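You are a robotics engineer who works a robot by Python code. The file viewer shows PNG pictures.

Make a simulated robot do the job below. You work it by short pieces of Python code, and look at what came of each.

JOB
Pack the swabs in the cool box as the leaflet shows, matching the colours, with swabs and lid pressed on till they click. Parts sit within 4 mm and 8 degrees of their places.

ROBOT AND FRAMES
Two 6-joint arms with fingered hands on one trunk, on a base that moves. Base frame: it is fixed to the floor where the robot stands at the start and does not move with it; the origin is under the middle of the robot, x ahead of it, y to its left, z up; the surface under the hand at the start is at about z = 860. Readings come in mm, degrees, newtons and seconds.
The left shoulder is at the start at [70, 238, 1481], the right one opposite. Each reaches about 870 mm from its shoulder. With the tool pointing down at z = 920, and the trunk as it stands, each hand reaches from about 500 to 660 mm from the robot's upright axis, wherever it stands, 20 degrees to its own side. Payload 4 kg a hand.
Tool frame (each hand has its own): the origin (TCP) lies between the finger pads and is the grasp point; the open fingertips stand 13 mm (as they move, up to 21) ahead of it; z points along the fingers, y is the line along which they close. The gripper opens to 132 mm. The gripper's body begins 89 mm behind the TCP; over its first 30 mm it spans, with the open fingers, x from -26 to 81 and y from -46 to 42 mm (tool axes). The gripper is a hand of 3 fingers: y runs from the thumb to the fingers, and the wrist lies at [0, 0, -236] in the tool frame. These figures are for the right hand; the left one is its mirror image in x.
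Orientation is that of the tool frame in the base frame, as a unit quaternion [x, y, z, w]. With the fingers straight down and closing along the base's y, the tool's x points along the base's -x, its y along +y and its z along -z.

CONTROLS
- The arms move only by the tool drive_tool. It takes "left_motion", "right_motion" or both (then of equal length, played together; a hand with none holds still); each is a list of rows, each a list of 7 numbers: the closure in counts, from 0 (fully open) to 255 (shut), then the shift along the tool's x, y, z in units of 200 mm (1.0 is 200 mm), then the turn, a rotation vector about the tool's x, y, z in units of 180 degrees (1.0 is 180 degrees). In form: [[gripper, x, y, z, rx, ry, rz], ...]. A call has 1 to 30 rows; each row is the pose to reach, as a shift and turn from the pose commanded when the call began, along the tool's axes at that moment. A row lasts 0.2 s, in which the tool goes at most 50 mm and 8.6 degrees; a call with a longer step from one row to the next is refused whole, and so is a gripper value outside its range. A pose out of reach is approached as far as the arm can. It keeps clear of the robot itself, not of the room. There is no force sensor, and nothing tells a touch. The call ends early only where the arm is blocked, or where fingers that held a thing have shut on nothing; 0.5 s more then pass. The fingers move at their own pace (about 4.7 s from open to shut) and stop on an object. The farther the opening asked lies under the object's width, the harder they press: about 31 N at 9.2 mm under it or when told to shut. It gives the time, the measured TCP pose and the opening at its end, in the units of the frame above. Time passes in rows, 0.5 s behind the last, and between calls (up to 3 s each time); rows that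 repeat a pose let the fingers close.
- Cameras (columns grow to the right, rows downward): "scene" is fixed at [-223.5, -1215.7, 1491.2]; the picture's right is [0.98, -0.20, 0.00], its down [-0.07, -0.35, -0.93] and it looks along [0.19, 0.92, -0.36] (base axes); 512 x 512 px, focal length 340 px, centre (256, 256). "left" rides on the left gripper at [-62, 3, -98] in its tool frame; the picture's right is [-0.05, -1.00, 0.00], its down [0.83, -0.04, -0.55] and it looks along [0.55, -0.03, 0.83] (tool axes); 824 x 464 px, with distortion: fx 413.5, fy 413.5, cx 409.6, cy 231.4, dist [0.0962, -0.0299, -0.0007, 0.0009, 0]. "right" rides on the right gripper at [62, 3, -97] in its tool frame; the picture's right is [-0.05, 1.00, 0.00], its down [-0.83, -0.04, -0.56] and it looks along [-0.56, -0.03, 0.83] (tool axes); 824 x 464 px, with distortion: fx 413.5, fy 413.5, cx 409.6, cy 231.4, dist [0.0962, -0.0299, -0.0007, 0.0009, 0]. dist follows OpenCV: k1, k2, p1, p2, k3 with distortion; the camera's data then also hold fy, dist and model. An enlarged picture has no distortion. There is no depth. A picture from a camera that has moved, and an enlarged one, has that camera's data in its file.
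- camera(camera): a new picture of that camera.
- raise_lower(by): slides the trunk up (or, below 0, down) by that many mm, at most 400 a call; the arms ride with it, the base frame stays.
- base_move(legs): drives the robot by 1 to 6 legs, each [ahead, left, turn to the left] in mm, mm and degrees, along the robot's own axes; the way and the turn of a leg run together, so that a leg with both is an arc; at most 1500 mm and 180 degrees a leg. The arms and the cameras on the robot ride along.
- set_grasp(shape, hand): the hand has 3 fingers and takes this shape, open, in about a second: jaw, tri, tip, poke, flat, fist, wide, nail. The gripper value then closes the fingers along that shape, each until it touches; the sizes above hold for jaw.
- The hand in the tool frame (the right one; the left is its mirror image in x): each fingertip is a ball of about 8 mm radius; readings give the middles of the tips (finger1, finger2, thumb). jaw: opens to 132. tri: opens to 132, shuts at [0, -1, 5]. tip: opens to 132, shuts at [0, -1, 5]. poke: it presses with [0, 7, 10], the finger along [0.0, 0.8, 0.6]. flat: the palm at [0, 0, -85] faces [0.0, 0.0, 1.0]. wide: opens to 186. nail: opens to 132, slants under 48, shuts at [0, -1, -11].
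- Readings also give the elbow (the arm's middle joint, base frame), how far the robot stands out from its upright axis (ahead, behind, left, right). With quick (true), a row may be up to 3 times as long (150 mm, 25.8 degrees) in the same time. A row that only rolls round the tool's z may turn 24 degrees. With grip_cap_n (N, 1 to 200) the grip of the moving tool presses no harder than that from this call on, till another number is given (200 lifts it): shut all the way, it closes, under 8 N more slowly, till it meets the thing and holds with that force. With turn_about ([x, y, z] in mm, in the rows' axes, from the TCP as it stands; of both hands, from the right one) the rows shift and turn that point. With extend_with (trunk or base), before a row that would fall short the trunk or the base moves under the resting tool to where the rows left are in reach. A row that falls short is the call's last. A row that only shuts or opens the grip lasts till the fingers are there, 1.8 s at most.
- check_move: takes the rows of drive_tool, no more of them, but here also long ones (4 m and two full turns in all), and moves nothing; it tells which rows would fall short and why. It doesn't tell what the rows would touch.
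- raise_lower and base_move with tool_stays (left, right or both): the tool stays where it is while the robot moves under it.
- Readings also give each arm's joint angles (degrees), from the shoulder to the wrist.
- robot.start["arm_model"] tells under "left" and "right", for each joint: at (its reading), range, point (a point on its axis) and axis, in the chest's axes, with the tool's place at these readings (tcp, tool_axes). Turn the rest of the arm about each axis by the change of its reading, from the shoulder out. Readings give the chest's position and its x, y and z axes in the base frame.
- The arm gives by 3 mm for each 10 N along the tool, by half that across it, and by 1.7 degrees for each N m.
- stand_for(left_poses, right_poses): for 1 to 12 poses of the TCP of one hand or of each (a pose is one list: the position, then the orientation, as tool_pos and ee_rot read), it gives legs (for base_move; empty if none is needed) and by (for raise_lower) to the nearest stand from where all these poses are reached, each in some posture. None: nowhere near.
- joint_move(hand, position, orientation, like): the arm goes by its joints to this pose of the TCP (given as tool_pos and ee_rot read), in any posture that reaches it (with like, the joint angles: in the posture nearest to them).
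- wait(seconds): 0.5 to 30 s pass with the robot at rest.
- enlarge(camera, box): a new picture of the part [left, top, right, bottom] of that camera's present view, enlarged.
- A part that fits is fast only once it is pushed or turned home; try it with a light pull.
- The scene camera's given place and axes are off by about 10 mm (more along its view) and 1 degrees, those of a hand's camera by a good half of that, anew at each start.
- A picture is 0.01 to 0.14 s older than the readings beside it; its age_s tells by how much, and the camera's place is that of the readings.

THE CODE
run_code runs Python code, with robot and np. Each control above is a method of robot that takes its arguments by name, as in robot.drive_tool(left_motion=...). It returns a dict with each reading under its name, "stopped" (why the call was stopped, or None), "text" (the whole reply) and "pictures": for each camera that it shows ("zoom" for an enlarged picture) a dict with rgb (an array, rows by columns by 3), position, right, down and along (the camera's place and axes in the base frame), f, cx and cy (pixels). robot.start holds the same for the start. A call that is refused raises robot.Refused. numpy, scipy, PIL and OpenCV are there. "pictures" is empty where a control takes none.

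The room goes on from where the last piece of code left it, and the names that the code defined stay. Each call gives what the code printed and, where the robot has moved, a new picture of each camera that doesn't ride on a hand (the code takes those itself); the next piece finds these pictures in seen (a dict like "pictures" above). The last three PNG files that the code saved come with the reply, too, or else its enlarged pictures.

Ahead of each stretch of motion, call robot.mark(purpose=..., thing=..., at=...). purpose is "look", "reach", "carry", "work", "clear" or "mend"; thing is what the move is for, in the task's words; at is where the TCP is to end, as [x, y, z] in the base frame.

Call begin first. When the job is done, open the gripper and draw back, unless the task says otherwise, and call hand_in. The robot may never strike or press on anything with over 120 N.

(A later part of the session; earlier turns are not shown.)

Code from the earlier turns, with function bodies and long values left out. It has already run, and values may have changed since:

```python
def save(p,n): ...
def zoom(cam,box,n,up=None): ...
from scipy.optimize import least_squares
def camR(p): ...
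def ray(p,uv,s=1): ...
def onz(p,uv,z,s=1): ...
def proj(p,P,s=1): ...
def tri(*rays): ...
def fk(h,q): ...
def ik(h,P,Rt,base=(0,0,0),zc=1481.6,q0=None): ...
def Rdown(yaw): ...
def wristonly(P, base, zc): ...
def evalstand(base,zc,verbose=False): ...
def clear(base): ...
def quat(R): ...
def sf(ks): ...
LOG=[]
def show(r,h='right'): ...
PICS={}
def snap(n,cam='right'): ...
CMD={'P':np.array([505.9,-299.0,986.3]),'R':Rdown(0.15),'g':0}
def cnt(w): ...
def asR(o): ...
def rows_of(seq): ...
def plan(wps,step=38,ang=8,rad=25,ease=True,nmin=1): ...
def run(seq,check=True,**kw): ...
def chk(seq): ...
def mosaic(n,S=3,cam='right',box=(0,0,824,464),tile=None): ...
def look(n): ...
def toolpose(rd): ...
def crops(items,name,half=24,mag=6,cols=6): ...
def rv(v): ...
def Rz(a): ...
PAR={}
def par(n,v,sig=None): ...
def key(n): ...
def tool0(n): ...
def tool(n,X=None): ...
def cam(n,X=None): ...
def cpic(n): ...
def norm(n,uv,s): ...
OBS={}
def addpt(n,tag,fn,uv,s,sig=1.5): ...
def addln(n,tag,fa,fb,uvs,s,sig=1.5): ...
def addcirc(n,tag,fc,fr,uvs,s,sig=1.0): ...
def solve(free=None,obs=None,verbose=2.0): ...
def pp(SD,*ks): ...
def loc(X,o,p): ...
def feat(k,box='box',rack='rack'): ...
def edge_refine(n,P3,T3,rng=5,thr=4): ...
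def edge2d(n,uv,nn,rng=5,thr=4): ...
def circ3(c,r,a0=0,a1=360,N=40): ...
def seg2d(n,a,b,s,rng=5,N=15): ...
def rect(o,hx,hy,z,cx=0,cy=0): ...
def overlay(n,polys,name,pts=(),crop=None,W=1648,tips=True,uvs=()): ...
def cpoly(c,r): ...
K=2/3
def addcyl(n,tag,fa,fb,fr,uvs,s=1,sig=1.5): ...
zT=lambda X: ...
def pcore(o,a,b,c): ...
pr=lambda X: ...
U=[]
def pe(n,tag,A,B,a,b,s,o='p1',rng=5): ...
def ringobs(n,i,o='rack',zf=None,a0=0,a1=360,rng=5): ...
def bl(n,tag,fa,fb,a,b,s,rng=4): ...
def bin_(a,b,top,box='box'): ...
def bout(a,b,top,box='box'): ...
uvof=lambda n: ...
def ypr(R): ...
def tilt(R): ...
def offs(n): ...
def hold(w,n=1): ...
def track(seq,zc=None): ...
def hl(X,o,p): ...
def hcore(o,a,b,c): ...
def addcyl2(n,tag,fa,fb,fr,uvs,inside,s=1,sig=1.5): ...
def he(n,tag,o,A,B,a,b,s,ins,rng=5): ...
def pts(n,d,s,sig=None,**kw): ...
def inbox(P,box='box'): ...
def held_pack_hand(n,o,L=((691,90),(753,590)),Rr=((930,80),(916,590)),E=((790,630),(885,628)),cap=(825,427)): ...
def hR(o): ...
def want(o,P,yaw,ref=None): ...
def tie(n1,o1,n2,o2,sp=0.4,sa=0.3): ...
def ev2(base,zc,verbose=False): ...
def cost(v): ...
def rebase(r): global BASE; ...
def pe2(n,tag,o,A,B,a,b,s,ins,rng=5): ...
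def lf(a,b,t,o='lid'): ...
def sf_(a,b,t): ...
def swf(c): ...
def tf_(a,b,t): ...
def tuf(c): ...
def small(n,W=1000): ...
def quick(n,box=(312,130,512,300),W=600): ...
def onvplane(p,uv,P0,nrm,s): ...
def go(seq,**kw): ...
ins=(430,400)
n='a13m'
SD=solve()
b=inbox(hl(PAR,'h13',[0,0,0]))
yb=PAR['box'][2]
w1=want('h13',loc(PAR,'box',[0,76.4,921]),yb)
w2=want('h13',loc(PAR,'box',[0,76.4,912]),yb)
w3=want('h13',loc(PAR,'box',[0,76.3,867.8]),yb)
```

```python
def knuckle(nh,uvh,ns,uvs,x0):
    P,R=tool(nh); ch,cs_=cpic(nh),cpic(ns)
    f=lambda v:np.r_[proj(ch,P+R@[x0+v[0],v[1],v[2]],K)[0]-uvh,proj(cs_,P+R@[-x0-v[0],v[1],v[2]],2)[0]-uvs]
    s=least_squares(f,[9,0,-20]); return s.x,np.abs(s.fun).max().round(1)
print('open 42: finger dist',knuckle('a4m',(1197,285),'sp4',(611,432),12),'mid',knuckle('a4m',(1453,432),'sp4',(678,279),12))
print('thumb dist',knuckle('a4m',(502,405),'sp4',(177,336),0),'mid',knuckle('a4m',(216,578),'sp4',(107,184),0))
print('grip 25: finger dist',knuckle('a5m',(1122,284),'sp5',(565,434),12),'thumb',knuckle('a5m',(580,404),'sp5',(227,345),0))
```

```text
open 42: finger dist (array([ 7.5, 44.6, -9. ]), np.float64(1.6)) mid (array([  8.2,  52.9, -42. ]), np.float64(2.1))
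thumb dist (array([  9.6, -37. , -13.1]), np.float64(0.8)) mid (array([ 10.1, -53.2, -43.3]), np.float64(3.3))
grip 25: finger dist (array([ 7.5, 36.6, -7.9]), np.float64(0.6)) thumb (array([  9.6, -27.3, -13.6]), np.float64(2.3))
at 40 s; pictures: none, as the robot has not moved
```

```python
robot.mark(purpose='clear',thing='second ice pack',at=(CMD['P']+[0,0,40]).tolist())
r=run(hold(38))
zr=zT(PAR)+PAR['rd'][2]; yw=PAR['rack'][2]; RG=Rdown(yw+0.1)@rv([-1.5,0,0])
G=np.r_[PAR['rack'][:2],zr-3.2]-RG@[0,1.0,4.3]; print(G)
robot.mark(purpose='reach',thing='tube rack',at=G.tolist())
o=np.array([-2.5,-1,0.5])
seq=plan([(CMD['P']+[0,0,42],-16,50,20),(G-o+[2,-25,72],RG,58),(G-o+[0,0,24],RG,58,25)],rad=16)
r=go(seq); look('a15'); PICS['sp15']=dict(zoom('scene',[345,240,430,325],'s.png',1))
```

```text
t 42.2 stop None pos [490.3, -289.1, 959.6] yaw/p/r [-16.21, -0.44, 0.63] w 39.5 q [0.8, 53.4, 0.0, 64.7, 56.5, -75.5, -87.7] tips [[12.5, 26.4, 5.1], [-12.3, 27.1, 5.1], [0.5, -27.8, 3.7]] chest [40.2, 282.8, 1481.0] base [38.5, 285.6, 7.0]
  rows 1 cmd [ 493.9 -286.5  959.2] read-cmd [-3.6 -2.6  0.4]
[ 474.6 -148.1  923.6]
t 44.2 stop None pos [475.2, -147.3, 949.1] yaw/p/r [5.38, 0.53, 1.47] w 57.3 q [-7.0, 44.5, 0.0, 88.8, 46.0, -82.3, -89.4] tips [[11.3, 36.0, 4.3], [-11.8, 35.8, 4.9], [0.1, -38.6, 4.0]] chest [40.0, 283.4, 1481.0] base [38.5, 285.6, 7.0]
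  rows 8 cmd [ 477.1 -147.1  947.1] read-cmd [-1.9 -0.2  2. ]
at 44 s; pictures: scene, a15.png, s.png
```

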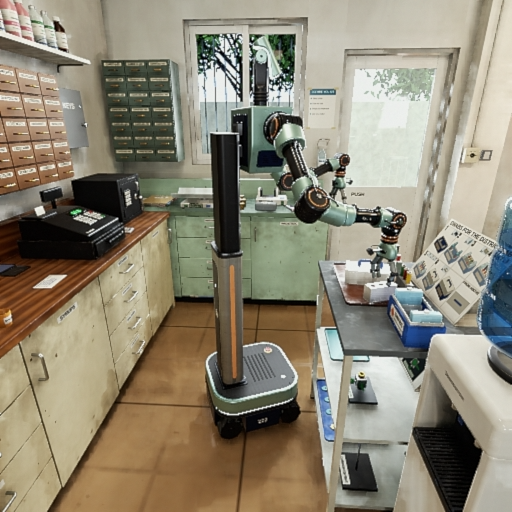

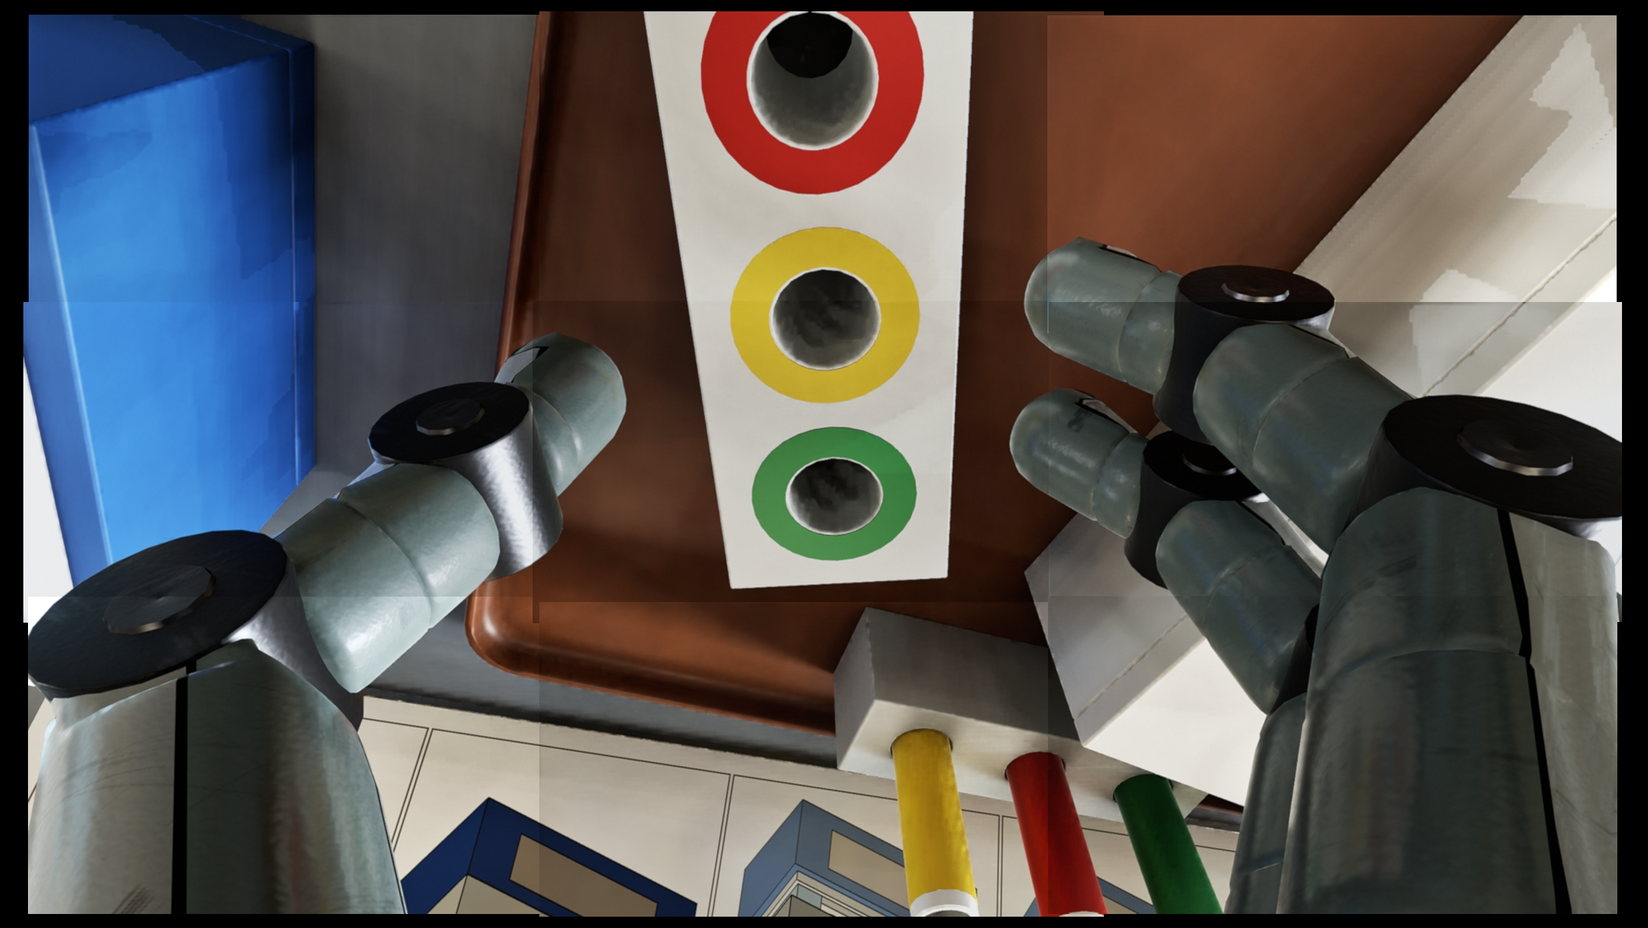

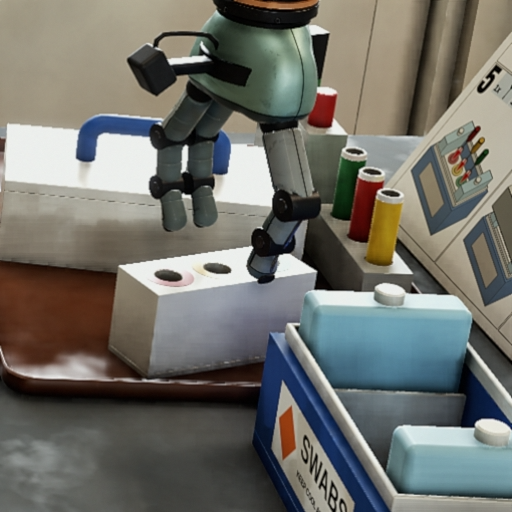

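```python
n='a15m'
pts(n,{'kt+-':(730,588.5),'kt++':(948,578),'bo-+':(314,43),'bo++':(316,464),'pc':(488,797)},K)
for k,uv in {(-1,-1,0):(866,607),(-1,-1,1):(875,700),(1,-1,1):(838,769)}.items(): addpt(n,'ts'+str(k),tf_(*k),uv,K,2)
addpt(n,'lid0',lf(1,-1,0),(1024,571),K,2); addpt(n,'lid1',lf(1,-1,1),(1083,746),K,2)
def spose(n,extra=(),names=()):
    ns=[n]+list(names); return solve(free=['pose_'+key(n)]+list(extra),obs=[k for k in OBS if k[0] in ns],verbose=3)
spose(n); ringobs(n,-1,a0=-100,a1=100); ringobs(n,0); ringobs(n,1)
SD=solve(verbose=3); pp(SD,'mount','zt','ztray','rack','rd','ring','pose_a15','ld','lid')
c=cpic(n); zr=zT(PAR)+PAR['rd'][2]
for q in [(747,80),(751.5,80),(879,80),(875,80),(769,318),(773,318),(881,318),(878,318)]: print(inbox(onz(c,q,zr,K),'rack'),end=' ')
for zz in (865,868,871): print(zz,inbox(onz(c,(811,78),zz,K),'rack'))
o,oa=offs('a15'); print(o,oa)
yw=PAR['rack'][2]; RG=Rdown(yw+0.1)@rv([-1.5,0,0]); G=np.r_[PAR['rack'][:2],zr-3.2]-RG@[0,1.0,4.3]
r=run(plan([(G-o,RG,54,12)])); look('a16'); small('a16',824); PICS['sp16']=dict(zoom('scene',[355,262,405,312],'s.png',2)); print(G,tool('a16')[0])
```

```text
rms 0.61
rms 0.33
mount [-3.94, -0.39, -1.76, 0.52, -0.7, -0.16] +- [0.34, 0.33, 2.4, 0.05, 0.06, 0.09]
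zt [859.27] +- [2.4]
ztray [4.15] +- [0.34]
rack [474.41, -146.84, 5.52] +- [0.25, 0.27, 0.11]
rd [57.7, 21.96, 59.36] +- [0.15, 0.11, 0.27]
ring [36.04, 15.51] +- [0.1, 0.05]
pose_a15 [0.18, -0.38, -0.02, -0.05, -0.04, 0.01] +- [0.3, 0.36, 0.3, 0.08, 0.07, 0.06]
ld [99.5, 54.43, 61.42] +- [0.35, 0.42, 0.44]
lid [513.93, 11.51, -25.93] +- [0.5, 0.45, 0.19]
[-36.8  -9.1 922.8] [-36.7  -8.5 922.8] [-35.8   9.2 922.8] [-35.8   8.7 922.8] [ -1.   -9.1 922.8] [ -1.   -8.5 922.8] [  0.1   9.2 922.8] [  0.    8.7 922.8] 865 [-27.3  -0.3 865. ]
868 [-27.7  -0.3 868. ]
871 [-28.2  -0.3 871. ]
[-1.4 -1.5  1.3] [-0.   0.3 -0.2]
t 45.1 stop None pos [473.9, -147.7, 922.9] yaw/p/r [5.38, 0.53, 1.47] w 54.7 q [-5.7, 41.1, 0.0, 84.4, 43.1, -80.3, -92.4] tips [[12.0, 35.0, 4.8], [-12.0, 35.3, 4.2], [0.3, -35.9, 3.5]] chest [40.0, 283.3, 1481.0] base [38.5, 285.6, 7.0]
  rows 3 cmd [ 475.9 -146.4  922.6] read-cmd [-2.  -1.3  0.3]
[ 474.5 -147.9  923.9] [ 473.9 -148.6  922.5]
at 45 s; pictures: scene, a16.png, s.png
```

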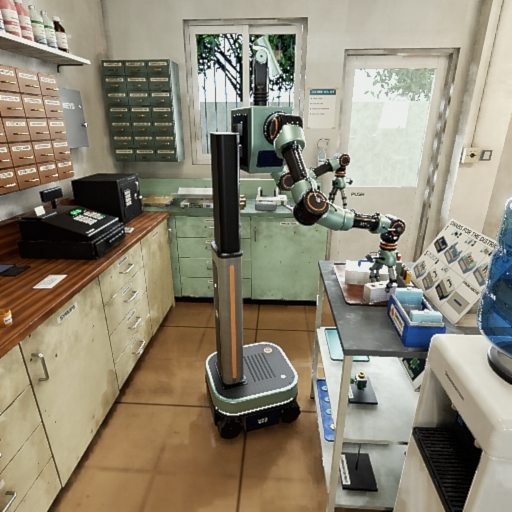

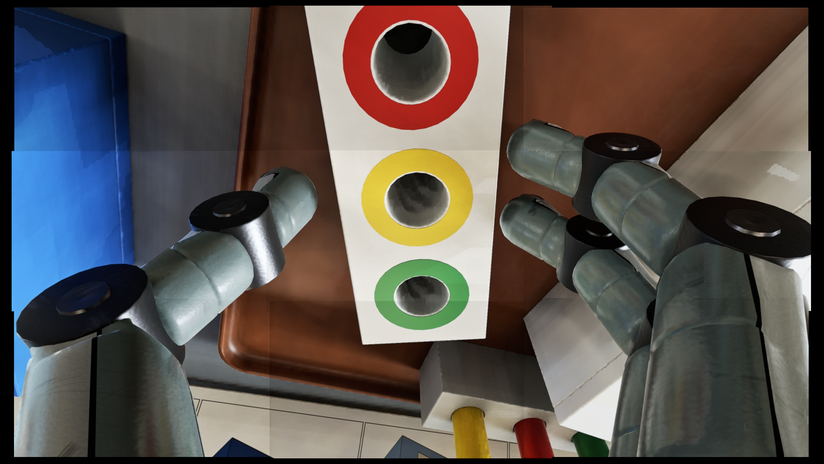

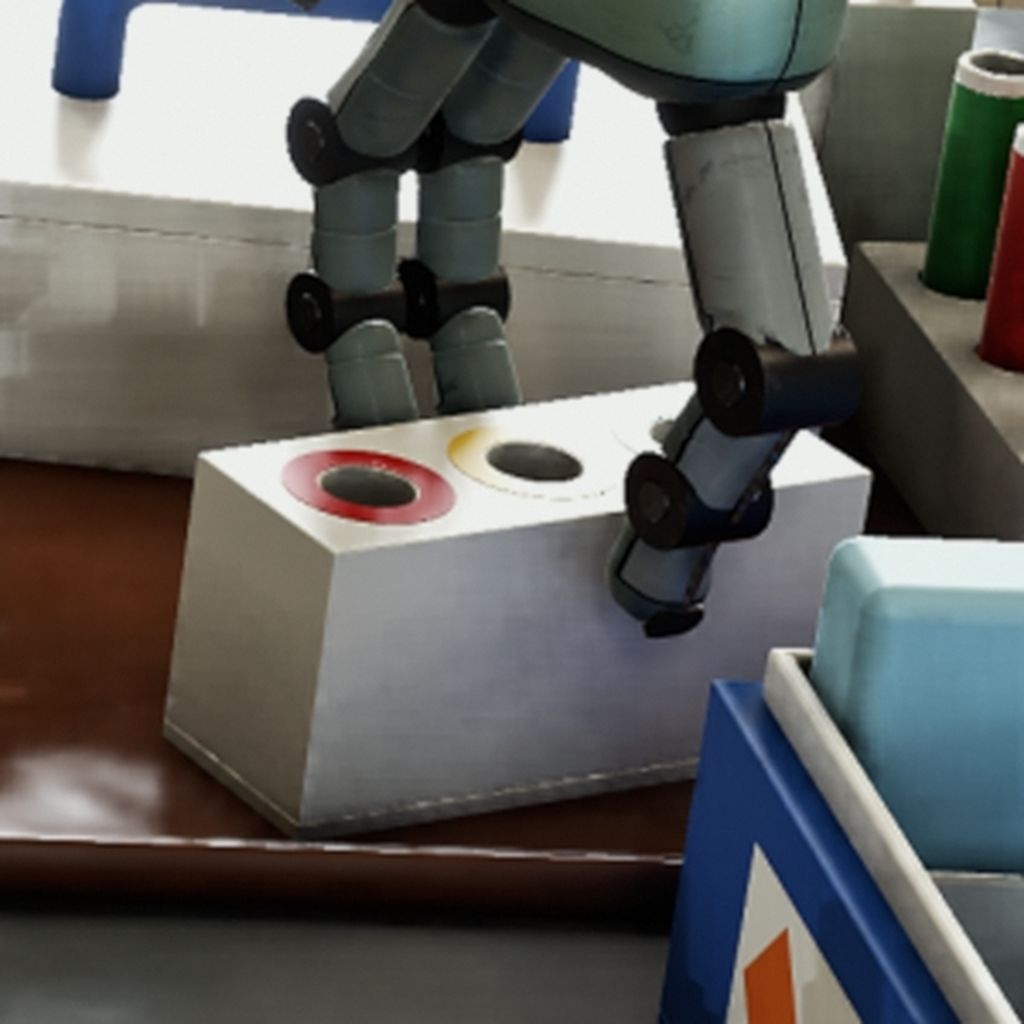

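```python
n='a16m'
pts(n,{'kt+-':(724,689),'kt++':(972,677)},K,sig=3); spose(n); ringobs(n,-1,a0=-110,a1=110,rng=8); ringobs(n,0,rng=8); ringobs(n,1,rng=8); spose(n)
P,R=tool(n); print(P,'rack top centre in tool',R.T@(np.r_[PAR['rack'][:2],zr]-P))
tp=[P+R@t for t in LOG[-1]['right_fingertips']]; print([inbox(t,'rack')-[0,0,zr] for t in tp])
def ball(p,c,r):
    d=c-p['position']; d/=np.linalg.norm(d); e1=np.cross(d,[0,0,1]); e1/=np.linalg.norm(e1); e2=np.cross(d,e1); a=np.linspace(0,2*np.pi,30); return c+r*(np.outer(np.cos(a),e1)+np.outer(np.sin(a),e2))
c=cpic('sp16')
overlay('sp16',[rect('rack',*PAR['rd'][:2],zr)]+[ball(c,t,rr) for t,rr in zip(tp,(7.5,7.5,9.3))],'o1.png',pts=tp,crop=(140,120,420,340),W=1000)
```

```text
rms 0.74
rms 0.28
[ 474.9 -149.3  923.1] rack top centre in tool [0.3 2.5 0.4]
[array([-11.7,  32.6,  -3.5]), array([12.3, 32.8, -3. ]), array([ -0.2, -38.3,  -4.2])]
at 45 s; pictures: o1.png
```

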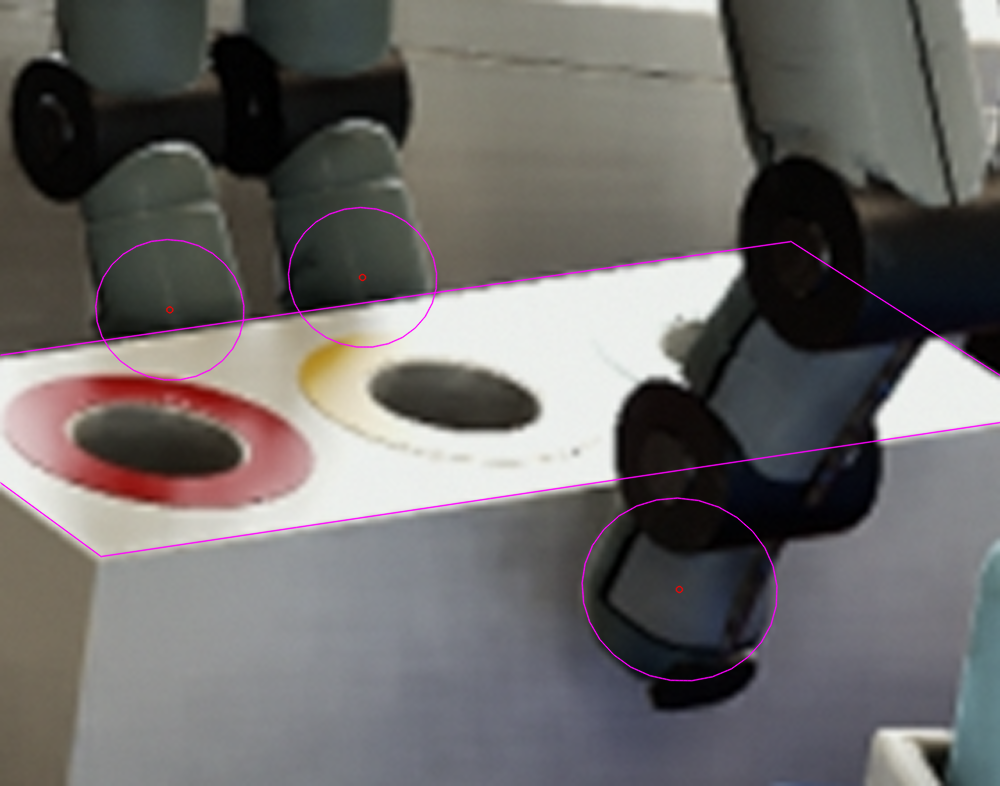

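```python
P1=CMD['P']+CMD['R']@[0,1.3,0]
r=run([(P1,CMD['R'],cnt(48)),(P1,CMD['R'],cnt(30))],grip_cap_n=12); look('a17'); small('a17',824)
robot.mark(purpose='carry',thing='tube rack',at=[471.,-362.,941.])
r=go(plan([(CMD['P']+[0,0,8],CMD['R'],None,8),(CMD['P']+[0,0,20],CMD['R'],None,14)])); look('a18'); small('a18',824); PICS['sp18']=dict(zoom('scene',[355,255,405,305],'s.png',1.5))
```

```text
t 46.6 stop None pos [475.2, -148.1, 923.1] yaw/p/r [5.27, 0.41, 1.47] w 41.5 q [-5.8, 41.0, 0.0, 84.5, 42.9, -80.3, -92.3] tips [[11.8, 28.4, 4.3], [-11.9, 28.0, 4.8], [-1.0, -28.1, 3.9]] chest [40.3, 283.1, 1481.0] base [38.5, 285.6, 7.0]
  rows 2 cmd [ 475.7 -145.1  922.6] read-cmd [-0.5 -3.   0.5]
t 47.6 stop None pos [474.7, -148.1, 943.7] yaw/p/r [5.27, 0.41, 1.47] w 40.8 q [-7.1, 43.9, 0.0, 88.3, 45.5, -81.8, -89.8] tips [[11.9, 28.2, 5.2], [-11.9, 28.0, 4.8], [-1.0, -28.1, 3.9]] chest [40.2, 283.1, 1481.0] base [38.5, 285.6, 7.0]
  rows 2 cmd [ 475.7 -145.1  942.6] read-cmd [-1.  -3.   1.1]
at 48 s; pictures: scene, a17.png, a18.png, s.png
```

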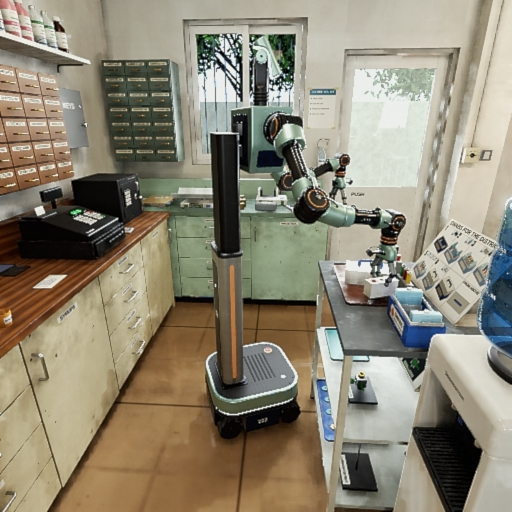

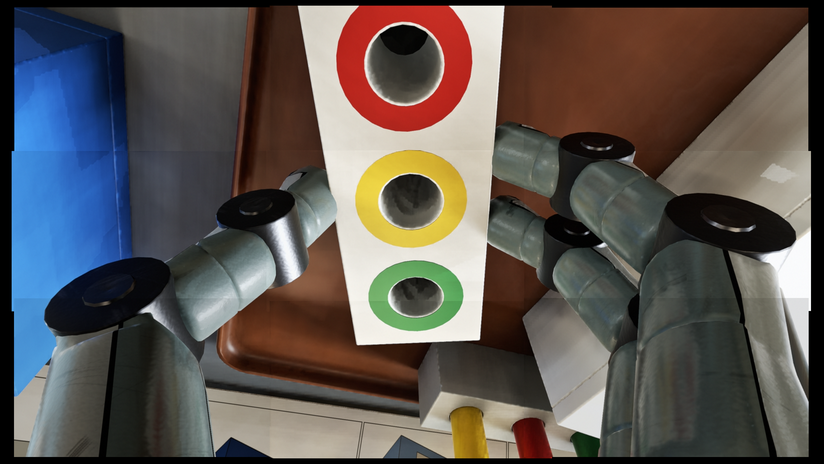

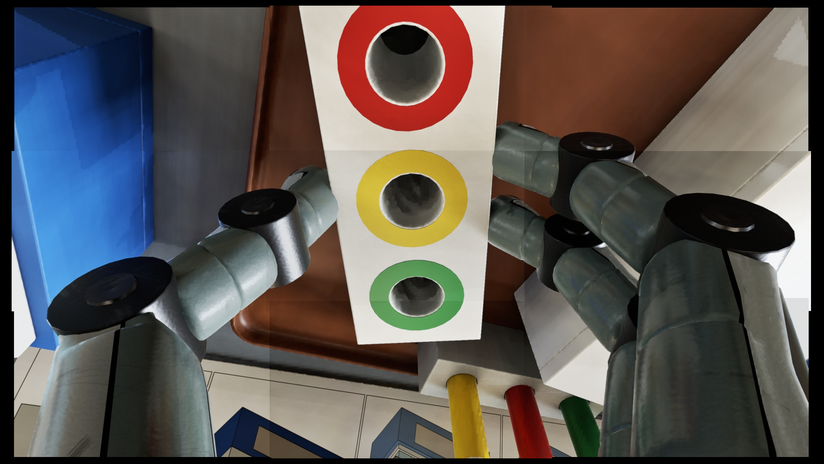

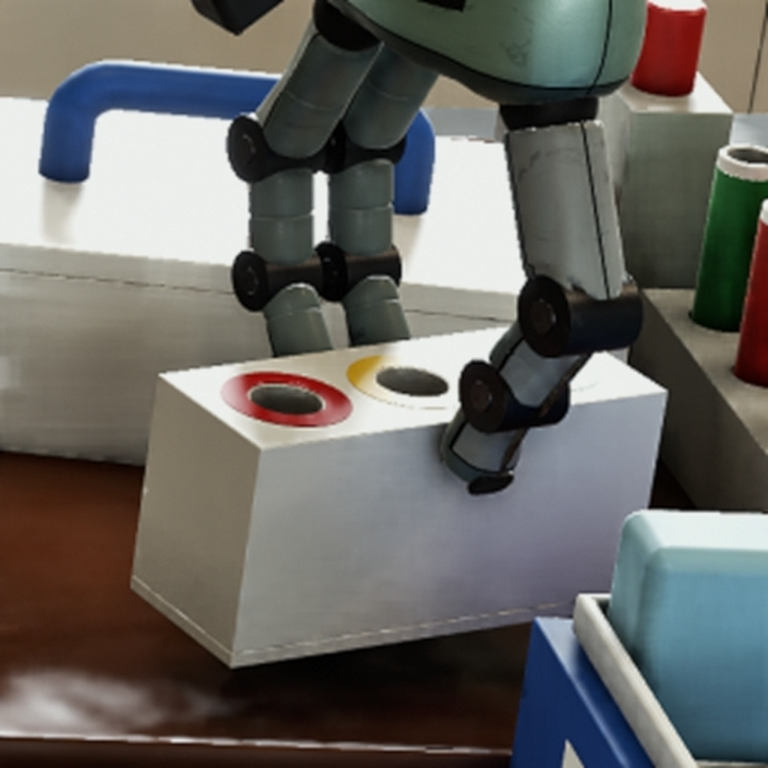

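```python
yb=PAR['box'][2]; RB=Rdown(yb-90+0.15)@rv([-1.5,0,0]); o=np.array([-2,-1.5,0.5])
T=loc(PAR,'box',[0,0,1038])-RB@[0,1.0,0]-o
seq=plan([(CMD['P']+[2,0,55],Rdown(-8)@rv([-1.5,0,0]),None,24),([495,-200,1050],Rdown(-48)@rv([-1.5,0,0]),None,30),(T+[3,12,10],RB,None,30),(T,RB,None,12)],rad=18)
r=go(seq); look('a19'); PICS['sb19']=dict(zoom('scene',[378,255,463,340],'s.png',2))
```

```text
t 51.4 stop None pos [466.9, -362.3, 1036.3] yaw/p/r [-106.26, -1.35, -0.28] w 40.7 q [-10.8, 71.5, 0.0, 65.7, 77.6, -71.0, -1.0] tips [[11.9, 28.2, 5.2], [-11.9, 28.0, 4.8], [-1.0, -28.1, 3.9]] chest [40.3, 282.7, 1481.0] base [38.5, 285.6, 7.0]
  rows 17 cmd [ 471.9 -360.  1037.5] read-cmd [-5.  -2.3 -1.2]
at 51 s; pictures: scene, a19.png, s.png
```

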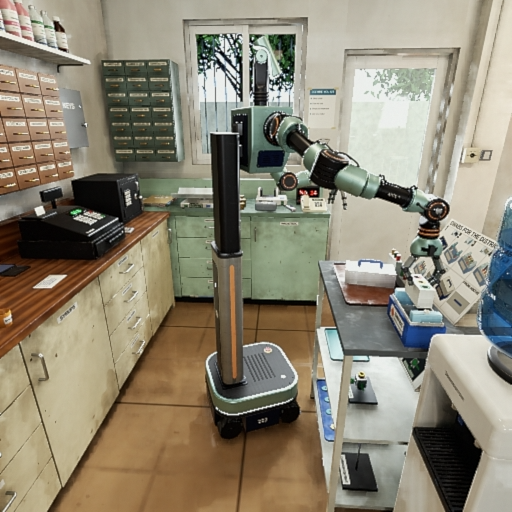

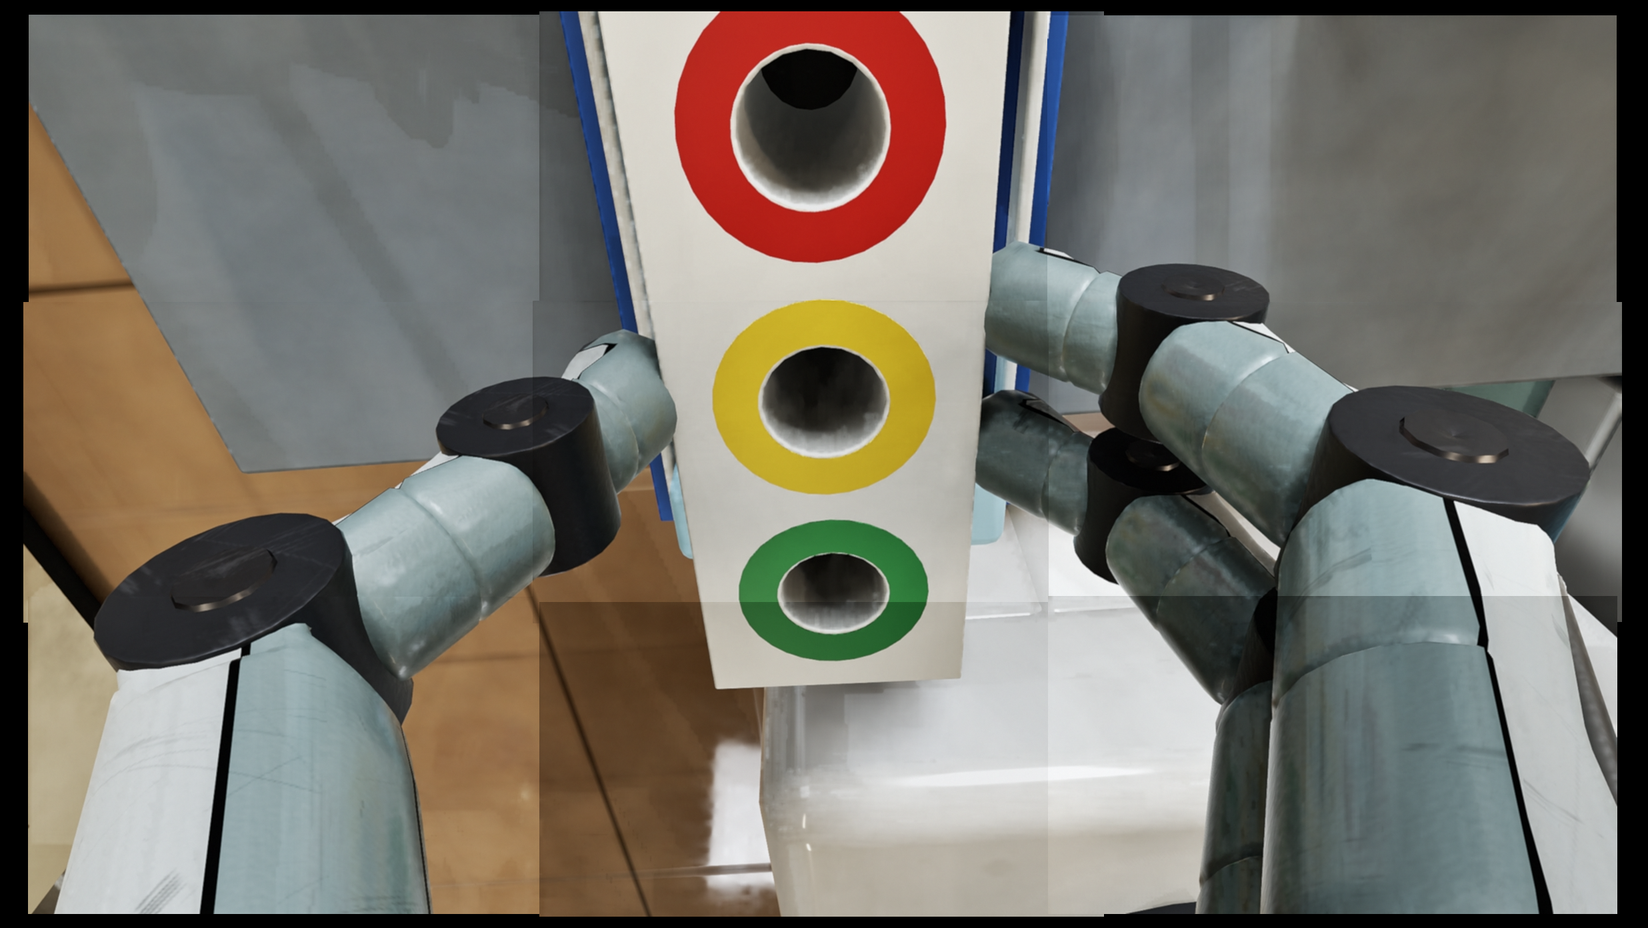

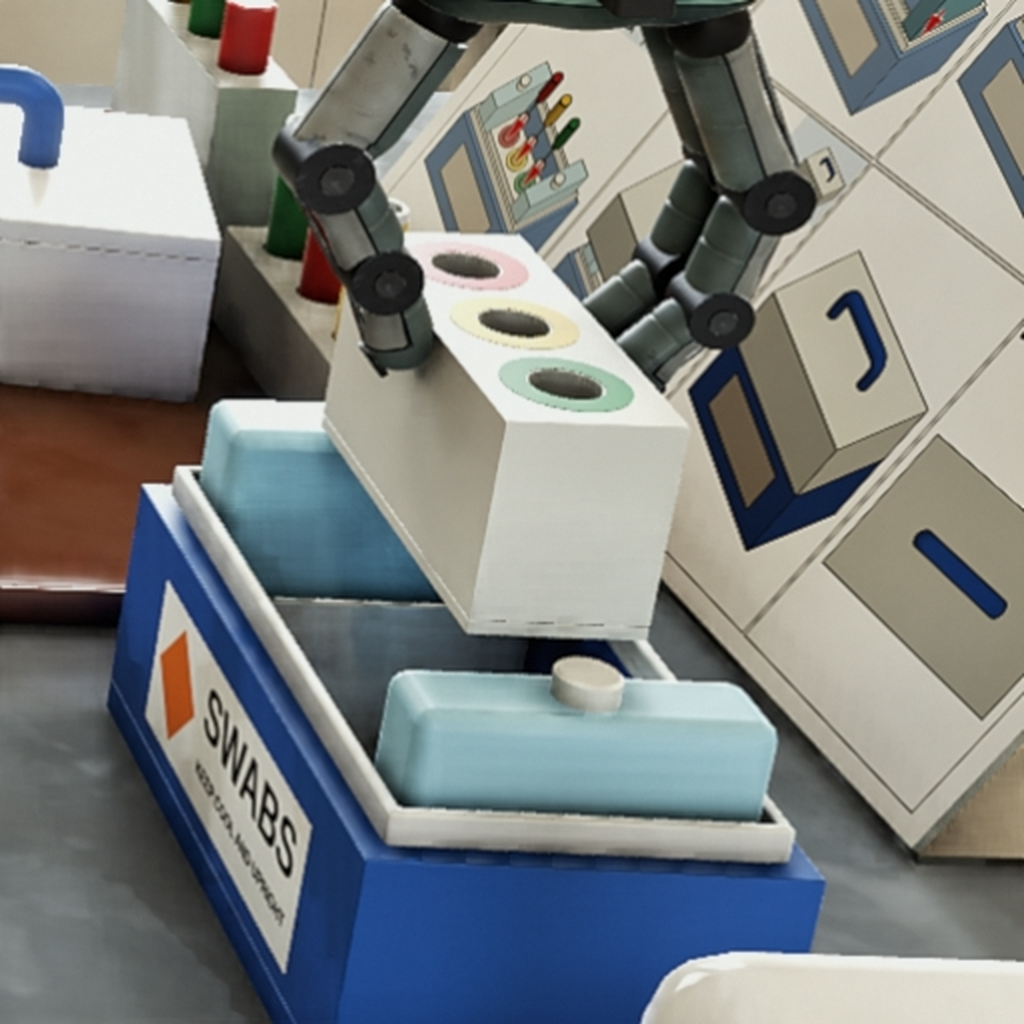

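```python
def hk(o,a,b,t): return lambda X: hl(X,o,[a*X['rd'][0],b*X['rd'][1],t*X['rd'][2]])
def addcirc6(n,tag,o,fl,fr,uvs,s=1,sig=1.5):
    cam(n); x=norm(n,uvs,s); x=np.c_[x,np.ones(len(x))]; w=PICS[n]['f']*s/sig*min(1,np.sqrt(6/len(x)))
    def res(X,C):
        O,R=C; c=hl(X,o,fl(X)); nz=rv([X[o][3],X[o][4],0])[:,2]; d=x@R.T; t=((c-O)@nz)/(d@nz); Q=O+d*t[:,None]
        return (np.linalg.norm(Q-c,axis=1)-fr(X))/t*w
    OBS[(n,tag)]=res
def ring6(n,o,i,a0=0,a1=360,rng=7):
    fl=lambda X:[i*X['ring'][0],0,X['rd'][2]]; Pl,Tl=circ3(np.array(fl(PAR)),PAR['ring'][1],a0,a1)
    u=edge_refine(n,np.array([hl(PAR,o,p) for p in Pl]),Tl@hR(o).T,rng=rng); U.append((n,u)); addcirc6(n,'ring%d'%i,o,fl,lambda X:X['ring'][1],u)
par('h19',[468,-362,977,0,0,-106]); n='a19m'
addpt(n,'k1',hk('h19',1,-1,1),(715,689),K); addpt(n,'k2',hk('h19',1,1,1),(961,678),K)
bl(n,'ke1',hk('h19',1,-1,1),hk('h19',-1,-1,1),(598,20),(652,325),K); bl(n,'ke2',hk('h19',1,1,1),hk('h19',-1,1,1),(1010,20),(994,240),K)
pts(n,{'tc':(241,472),'sh--':(660,520)},K)
bl(n,'s1',feat('sh-+'),feat('sh--'),(561,20),(620,320),K); bl(n,'s2',feat('sh++'),feat('sh+-'),(1068,20),(1053,170),K)
bl(n,'i2',bin_(1,1,0),bin_(1,-1,0),(1024,20),(1007,235),K)
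n='sb19'
for k,uv in {(1,-1,1):(506,421),(1,1,1):(689,428),(1,-1,0):(467,634),(1,1,0):(649,640),(-1,-1,0):(322,427),(-1,1,1):(520,235)}.items(): addpt(n,'k'+str(k),hk('h19',*k),uv,2,2)
bl(n,'kb',hk('h19',1,-1,0),hk('h19',1,1,0),(480,634),(600,639),2)
pts(n,{'sh-+':(142,484),'sh--':(366,859),'sh+-':(826,881),'bo-+':(107,704),'r3':(938.5,435),'r2':(825,561.5),'r1':(981,718)},2)
bl(n,'o1',bout(-1,-1,0),bout(1,-1,0),(400,845),(780,860),2)
spose('a19m',['h19'],['sb19'])
ring6('a19m','h19',-1,-120,120); ring6('a19m','h19',0); ring6('a19m','h19',1)
SD=solve(verbose=3); pp(SD,'mount','box','bi','h19','pose_a19')
print('bottom',inbox(hl(PAR,'h19',[0,0,0])),'top',inbox(hl(PAR,'h19',[0,0,PAR['rd'][2]])),'offs',offs('a19'))
P,R=tool('a19'); print('top in tool',R.T@(hl(PAR,'h19',[0,0,PAR['rd'][2]])-P))
```

```text
rms 0.35
rms 0.31
mount [-3.94, -0.58, -1.79, 0.48, -0.68, -0.17] +- [0.29, 0.29, 2.38, 0.05, 0.05, 0.08]
box [470.7, -361.73, -16.13] +- [0.33, 0.34, 0.08]
bi [44.34, 60.71, 59.13, 24.48, 25.69] +- [0.18, 0.19, 0.4, 0.13, 0.45]
h19 [468.53, -363.13, 975.93, -0.19, -0.38, -106.36] +- [0.4, 0.44, 2.4, 0.16, 0.26, 0.11]
pose_a19 [0.33, -0.32, -0.26, -0.04, -0.05, 0.04] +- [0.35, 0.41, 0.3, 0.08, 0.07, 0.07]
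bottom [ -1.7  -2.  975.9] top [  -2.1   -1.9 1035.4] offs (array([-4.7, -2.6, -1.6]), array([ 0.2, -0. , -0.3]))
top in tool [-0.1  0.9  0.5]
at 51 s; pictures: none, as the robot has not moved
```

```python
yr=PAR['box'][2]-90
w1=want('h19',loc(PAR,'box',[0,0,968]),yr); w2=want('h19',loc(PAR,'box',[0,0,923]),yr)
r=go(plan([(*w1,None,10),(*w2,None,14)],rad=3)); look('a20'); PICS['sb20']=dict(zoom('scene',[378,255,463,340],'s.png',2))
```

```text
t 52.8 stop None pos [472.3, -360.6, 985.5] yaw/p/r [-105.85, -0.89, -0.04] w 40.7 q [0.7, 60.1, 0.0, 55.7, 64.5, -73.2, -7.8] tips [[11.9, 28.2, 5.2], [-11.9, 28.0, 4.8], [-1.0, -28.1, 3.9]] chest [40.6, 282.8, 1481.0] base [38.5, 285.6, 7.0]
  rows 5 cmd [ 474.5 -358.8  984.5] read-cmd [-2.2 -1.8  1. ]
at 53 s; pictures: scene, a20.png, s.png
```

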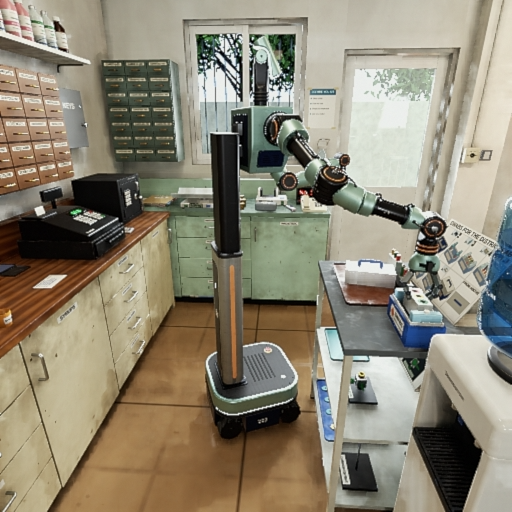

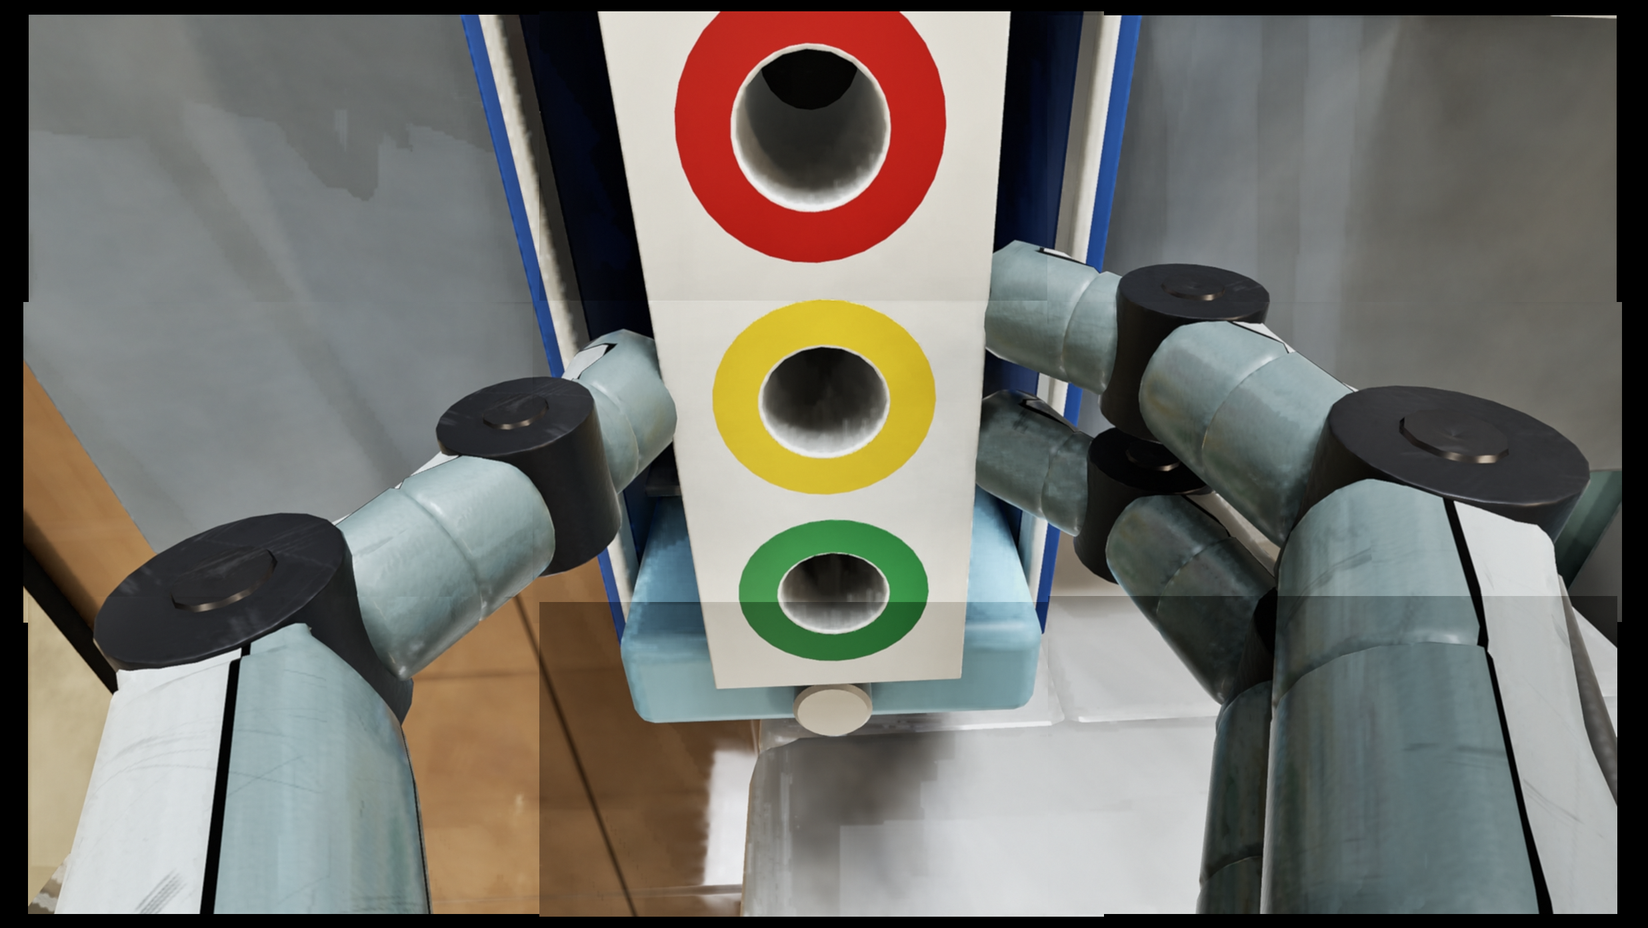

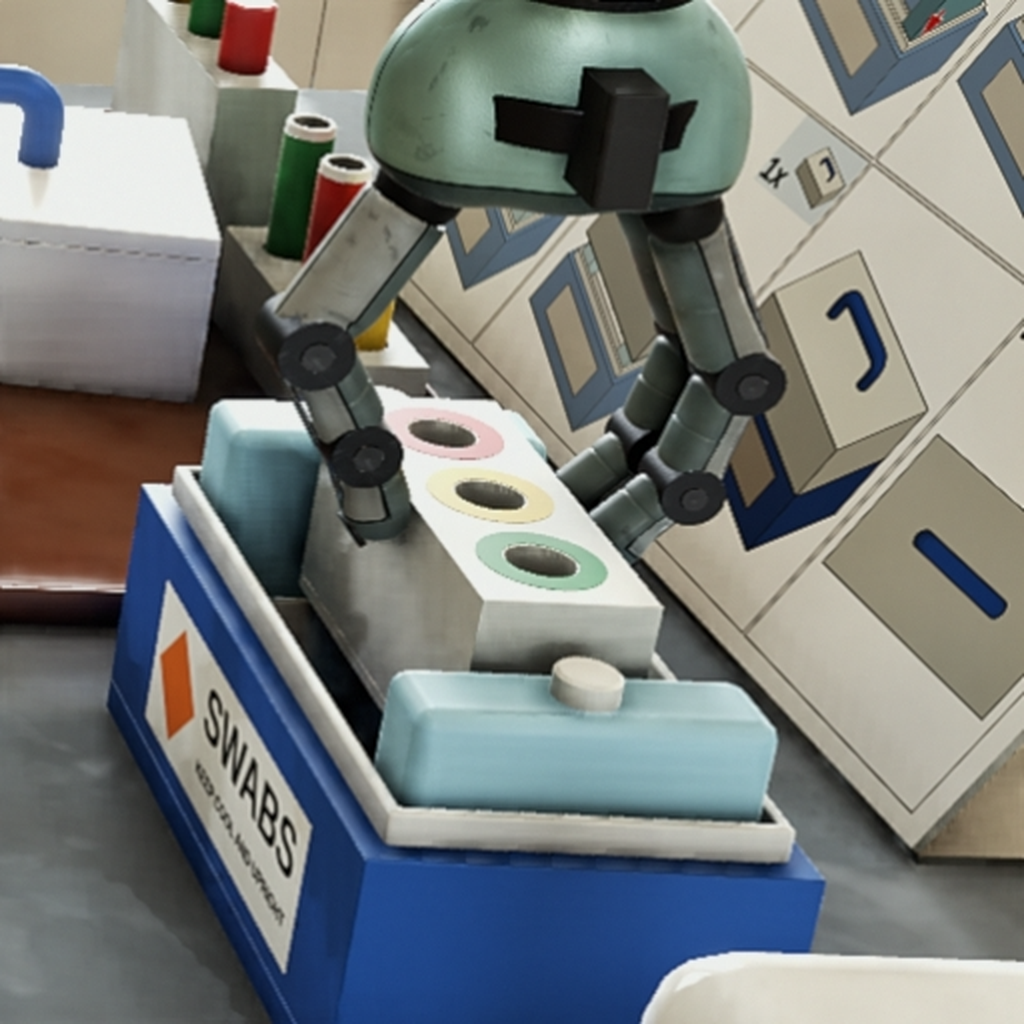

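```python
par('cap1',loc(PAR,'box',[0,-75.4,974.3])); c1=lambda X:X['cap1']
addpt('a12m','cap1',c1,(150,264),K,2); addpt('sb12','cap1',c1,(624,734),2,2); addpt('sb19','cap1',c1,(588,673),2,2); addpt('a20m','cap1',c1,(834,711),K,1.5)
n='a20m'; par('h20',[471,-362,924,0,0,-106]); tie('a19m','h19',n,'h20',0.1,0.1)
bl(n,'s1',feat('sh-+'),feat('sh--'),(462,20),(547,365),K); bl(n,'s2',feat('sh++'),feat('sh+-'),(1142,20),(1106,255),K)
bl(n,'s1b',feat('sh-+'),feat('sh--'),(600,562),(618,635),K); bl(n,'s2b',feat('sh++'),feat('sh+-'),(1060,540),(1046,625),K)
bl(n,'i2',bin_(1,1,0),bin_(1,-1,0),(1084,20),(1056,240),K); bl(n,'o1',bout(-1,1,1),bout(-1,-1,1),(479,20),(562,365),K); bl(n,'o2',bout(1,1,1),bout(1,-1,1),(1121,20),(1086,255),K)
addpt(n,'dR-',feat('dR-'),(646,491),K,2)
for k,uv in {(1,-1,1):(483,600),(1,1,1):(663,607),(-1,-1,0):(300,588)}.items(): addpt('sb20','k'+str(k),hk('h20',*k),uv,2,2 if k[2] else 4)
SD=solve(verbose=3); pp(SD,'box','h20','pose_a20','cap1')
print('bottom',inbox(hl(PAR,'h20',[0,0,0])),'top',inbox(hl(PAR,'h20',[0,0,PAR['rd'][2]])),'offs',offs('a20'))
```

```text
rms 0.31
box [470.84, -361.65, -16.12] +- [0.3, 0.3, 0.08]
h20 [472.15, -361.26, 924.77, -0.12, 0.14, -105.86] +- [0.41, 0.46, 2.4, 0.18, 0.26, 0.14]
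pose_a20 [-0.34, -0.26, -0.36, -0.02, -0.0, 0.03] +- [0.3, 0.37, 0.24, 0.07, 0.08, 0.06]
cap1 [450.0, -434.26, 974.91] +- [0.43, 0.48, 2.4]
bottom [  1.2   0.7 924.8] top [  1.3   0.9 984.2] offs (array([-3. , -1.8,  0.2]), array([ 0.1,  0.1, -0. ]))
at 53 s; pictures: none, as the robot has not moved
```

```python
w1=want('h20',loc(PAR,'box',[0,0,920.5]),yr); w2=want('h20',loc(PAR,'box',[0,0,913]),yr); w3=want('h20',loc(PAR,'box',[0,0,888]),yr)
r=go(plan([(*w1,None,5),(*w2,None,7),(*w3,None,11)],rad=2)); look('a21'); PICS['sb21']=dict(zoom('scene',[378,255,463,340],'s.png',2))
```

```text
t 54.3 stop None pos [470.2, -361.4, 946.9] yaw/p/r [-106.1, -0.99, 0.02] w 40.7 q [6.6, 54.5, 0.0, 46.7, 58.9, -70.8, -13.1] tips [[11.9, 28.2, 5.2], [-11.9, 28.0, 4.8], [-1.0, -28.1, 3.9]] chest [40.7, 282.9, 1481.0] base [38.5, 285.6, 7.0]
  rows 6 cmd [ 473.  -359.4  947.8] read-cmd [-2.8 -2.  -0.9]
at 54 s; pictures: scene, a21.png, s.png
```

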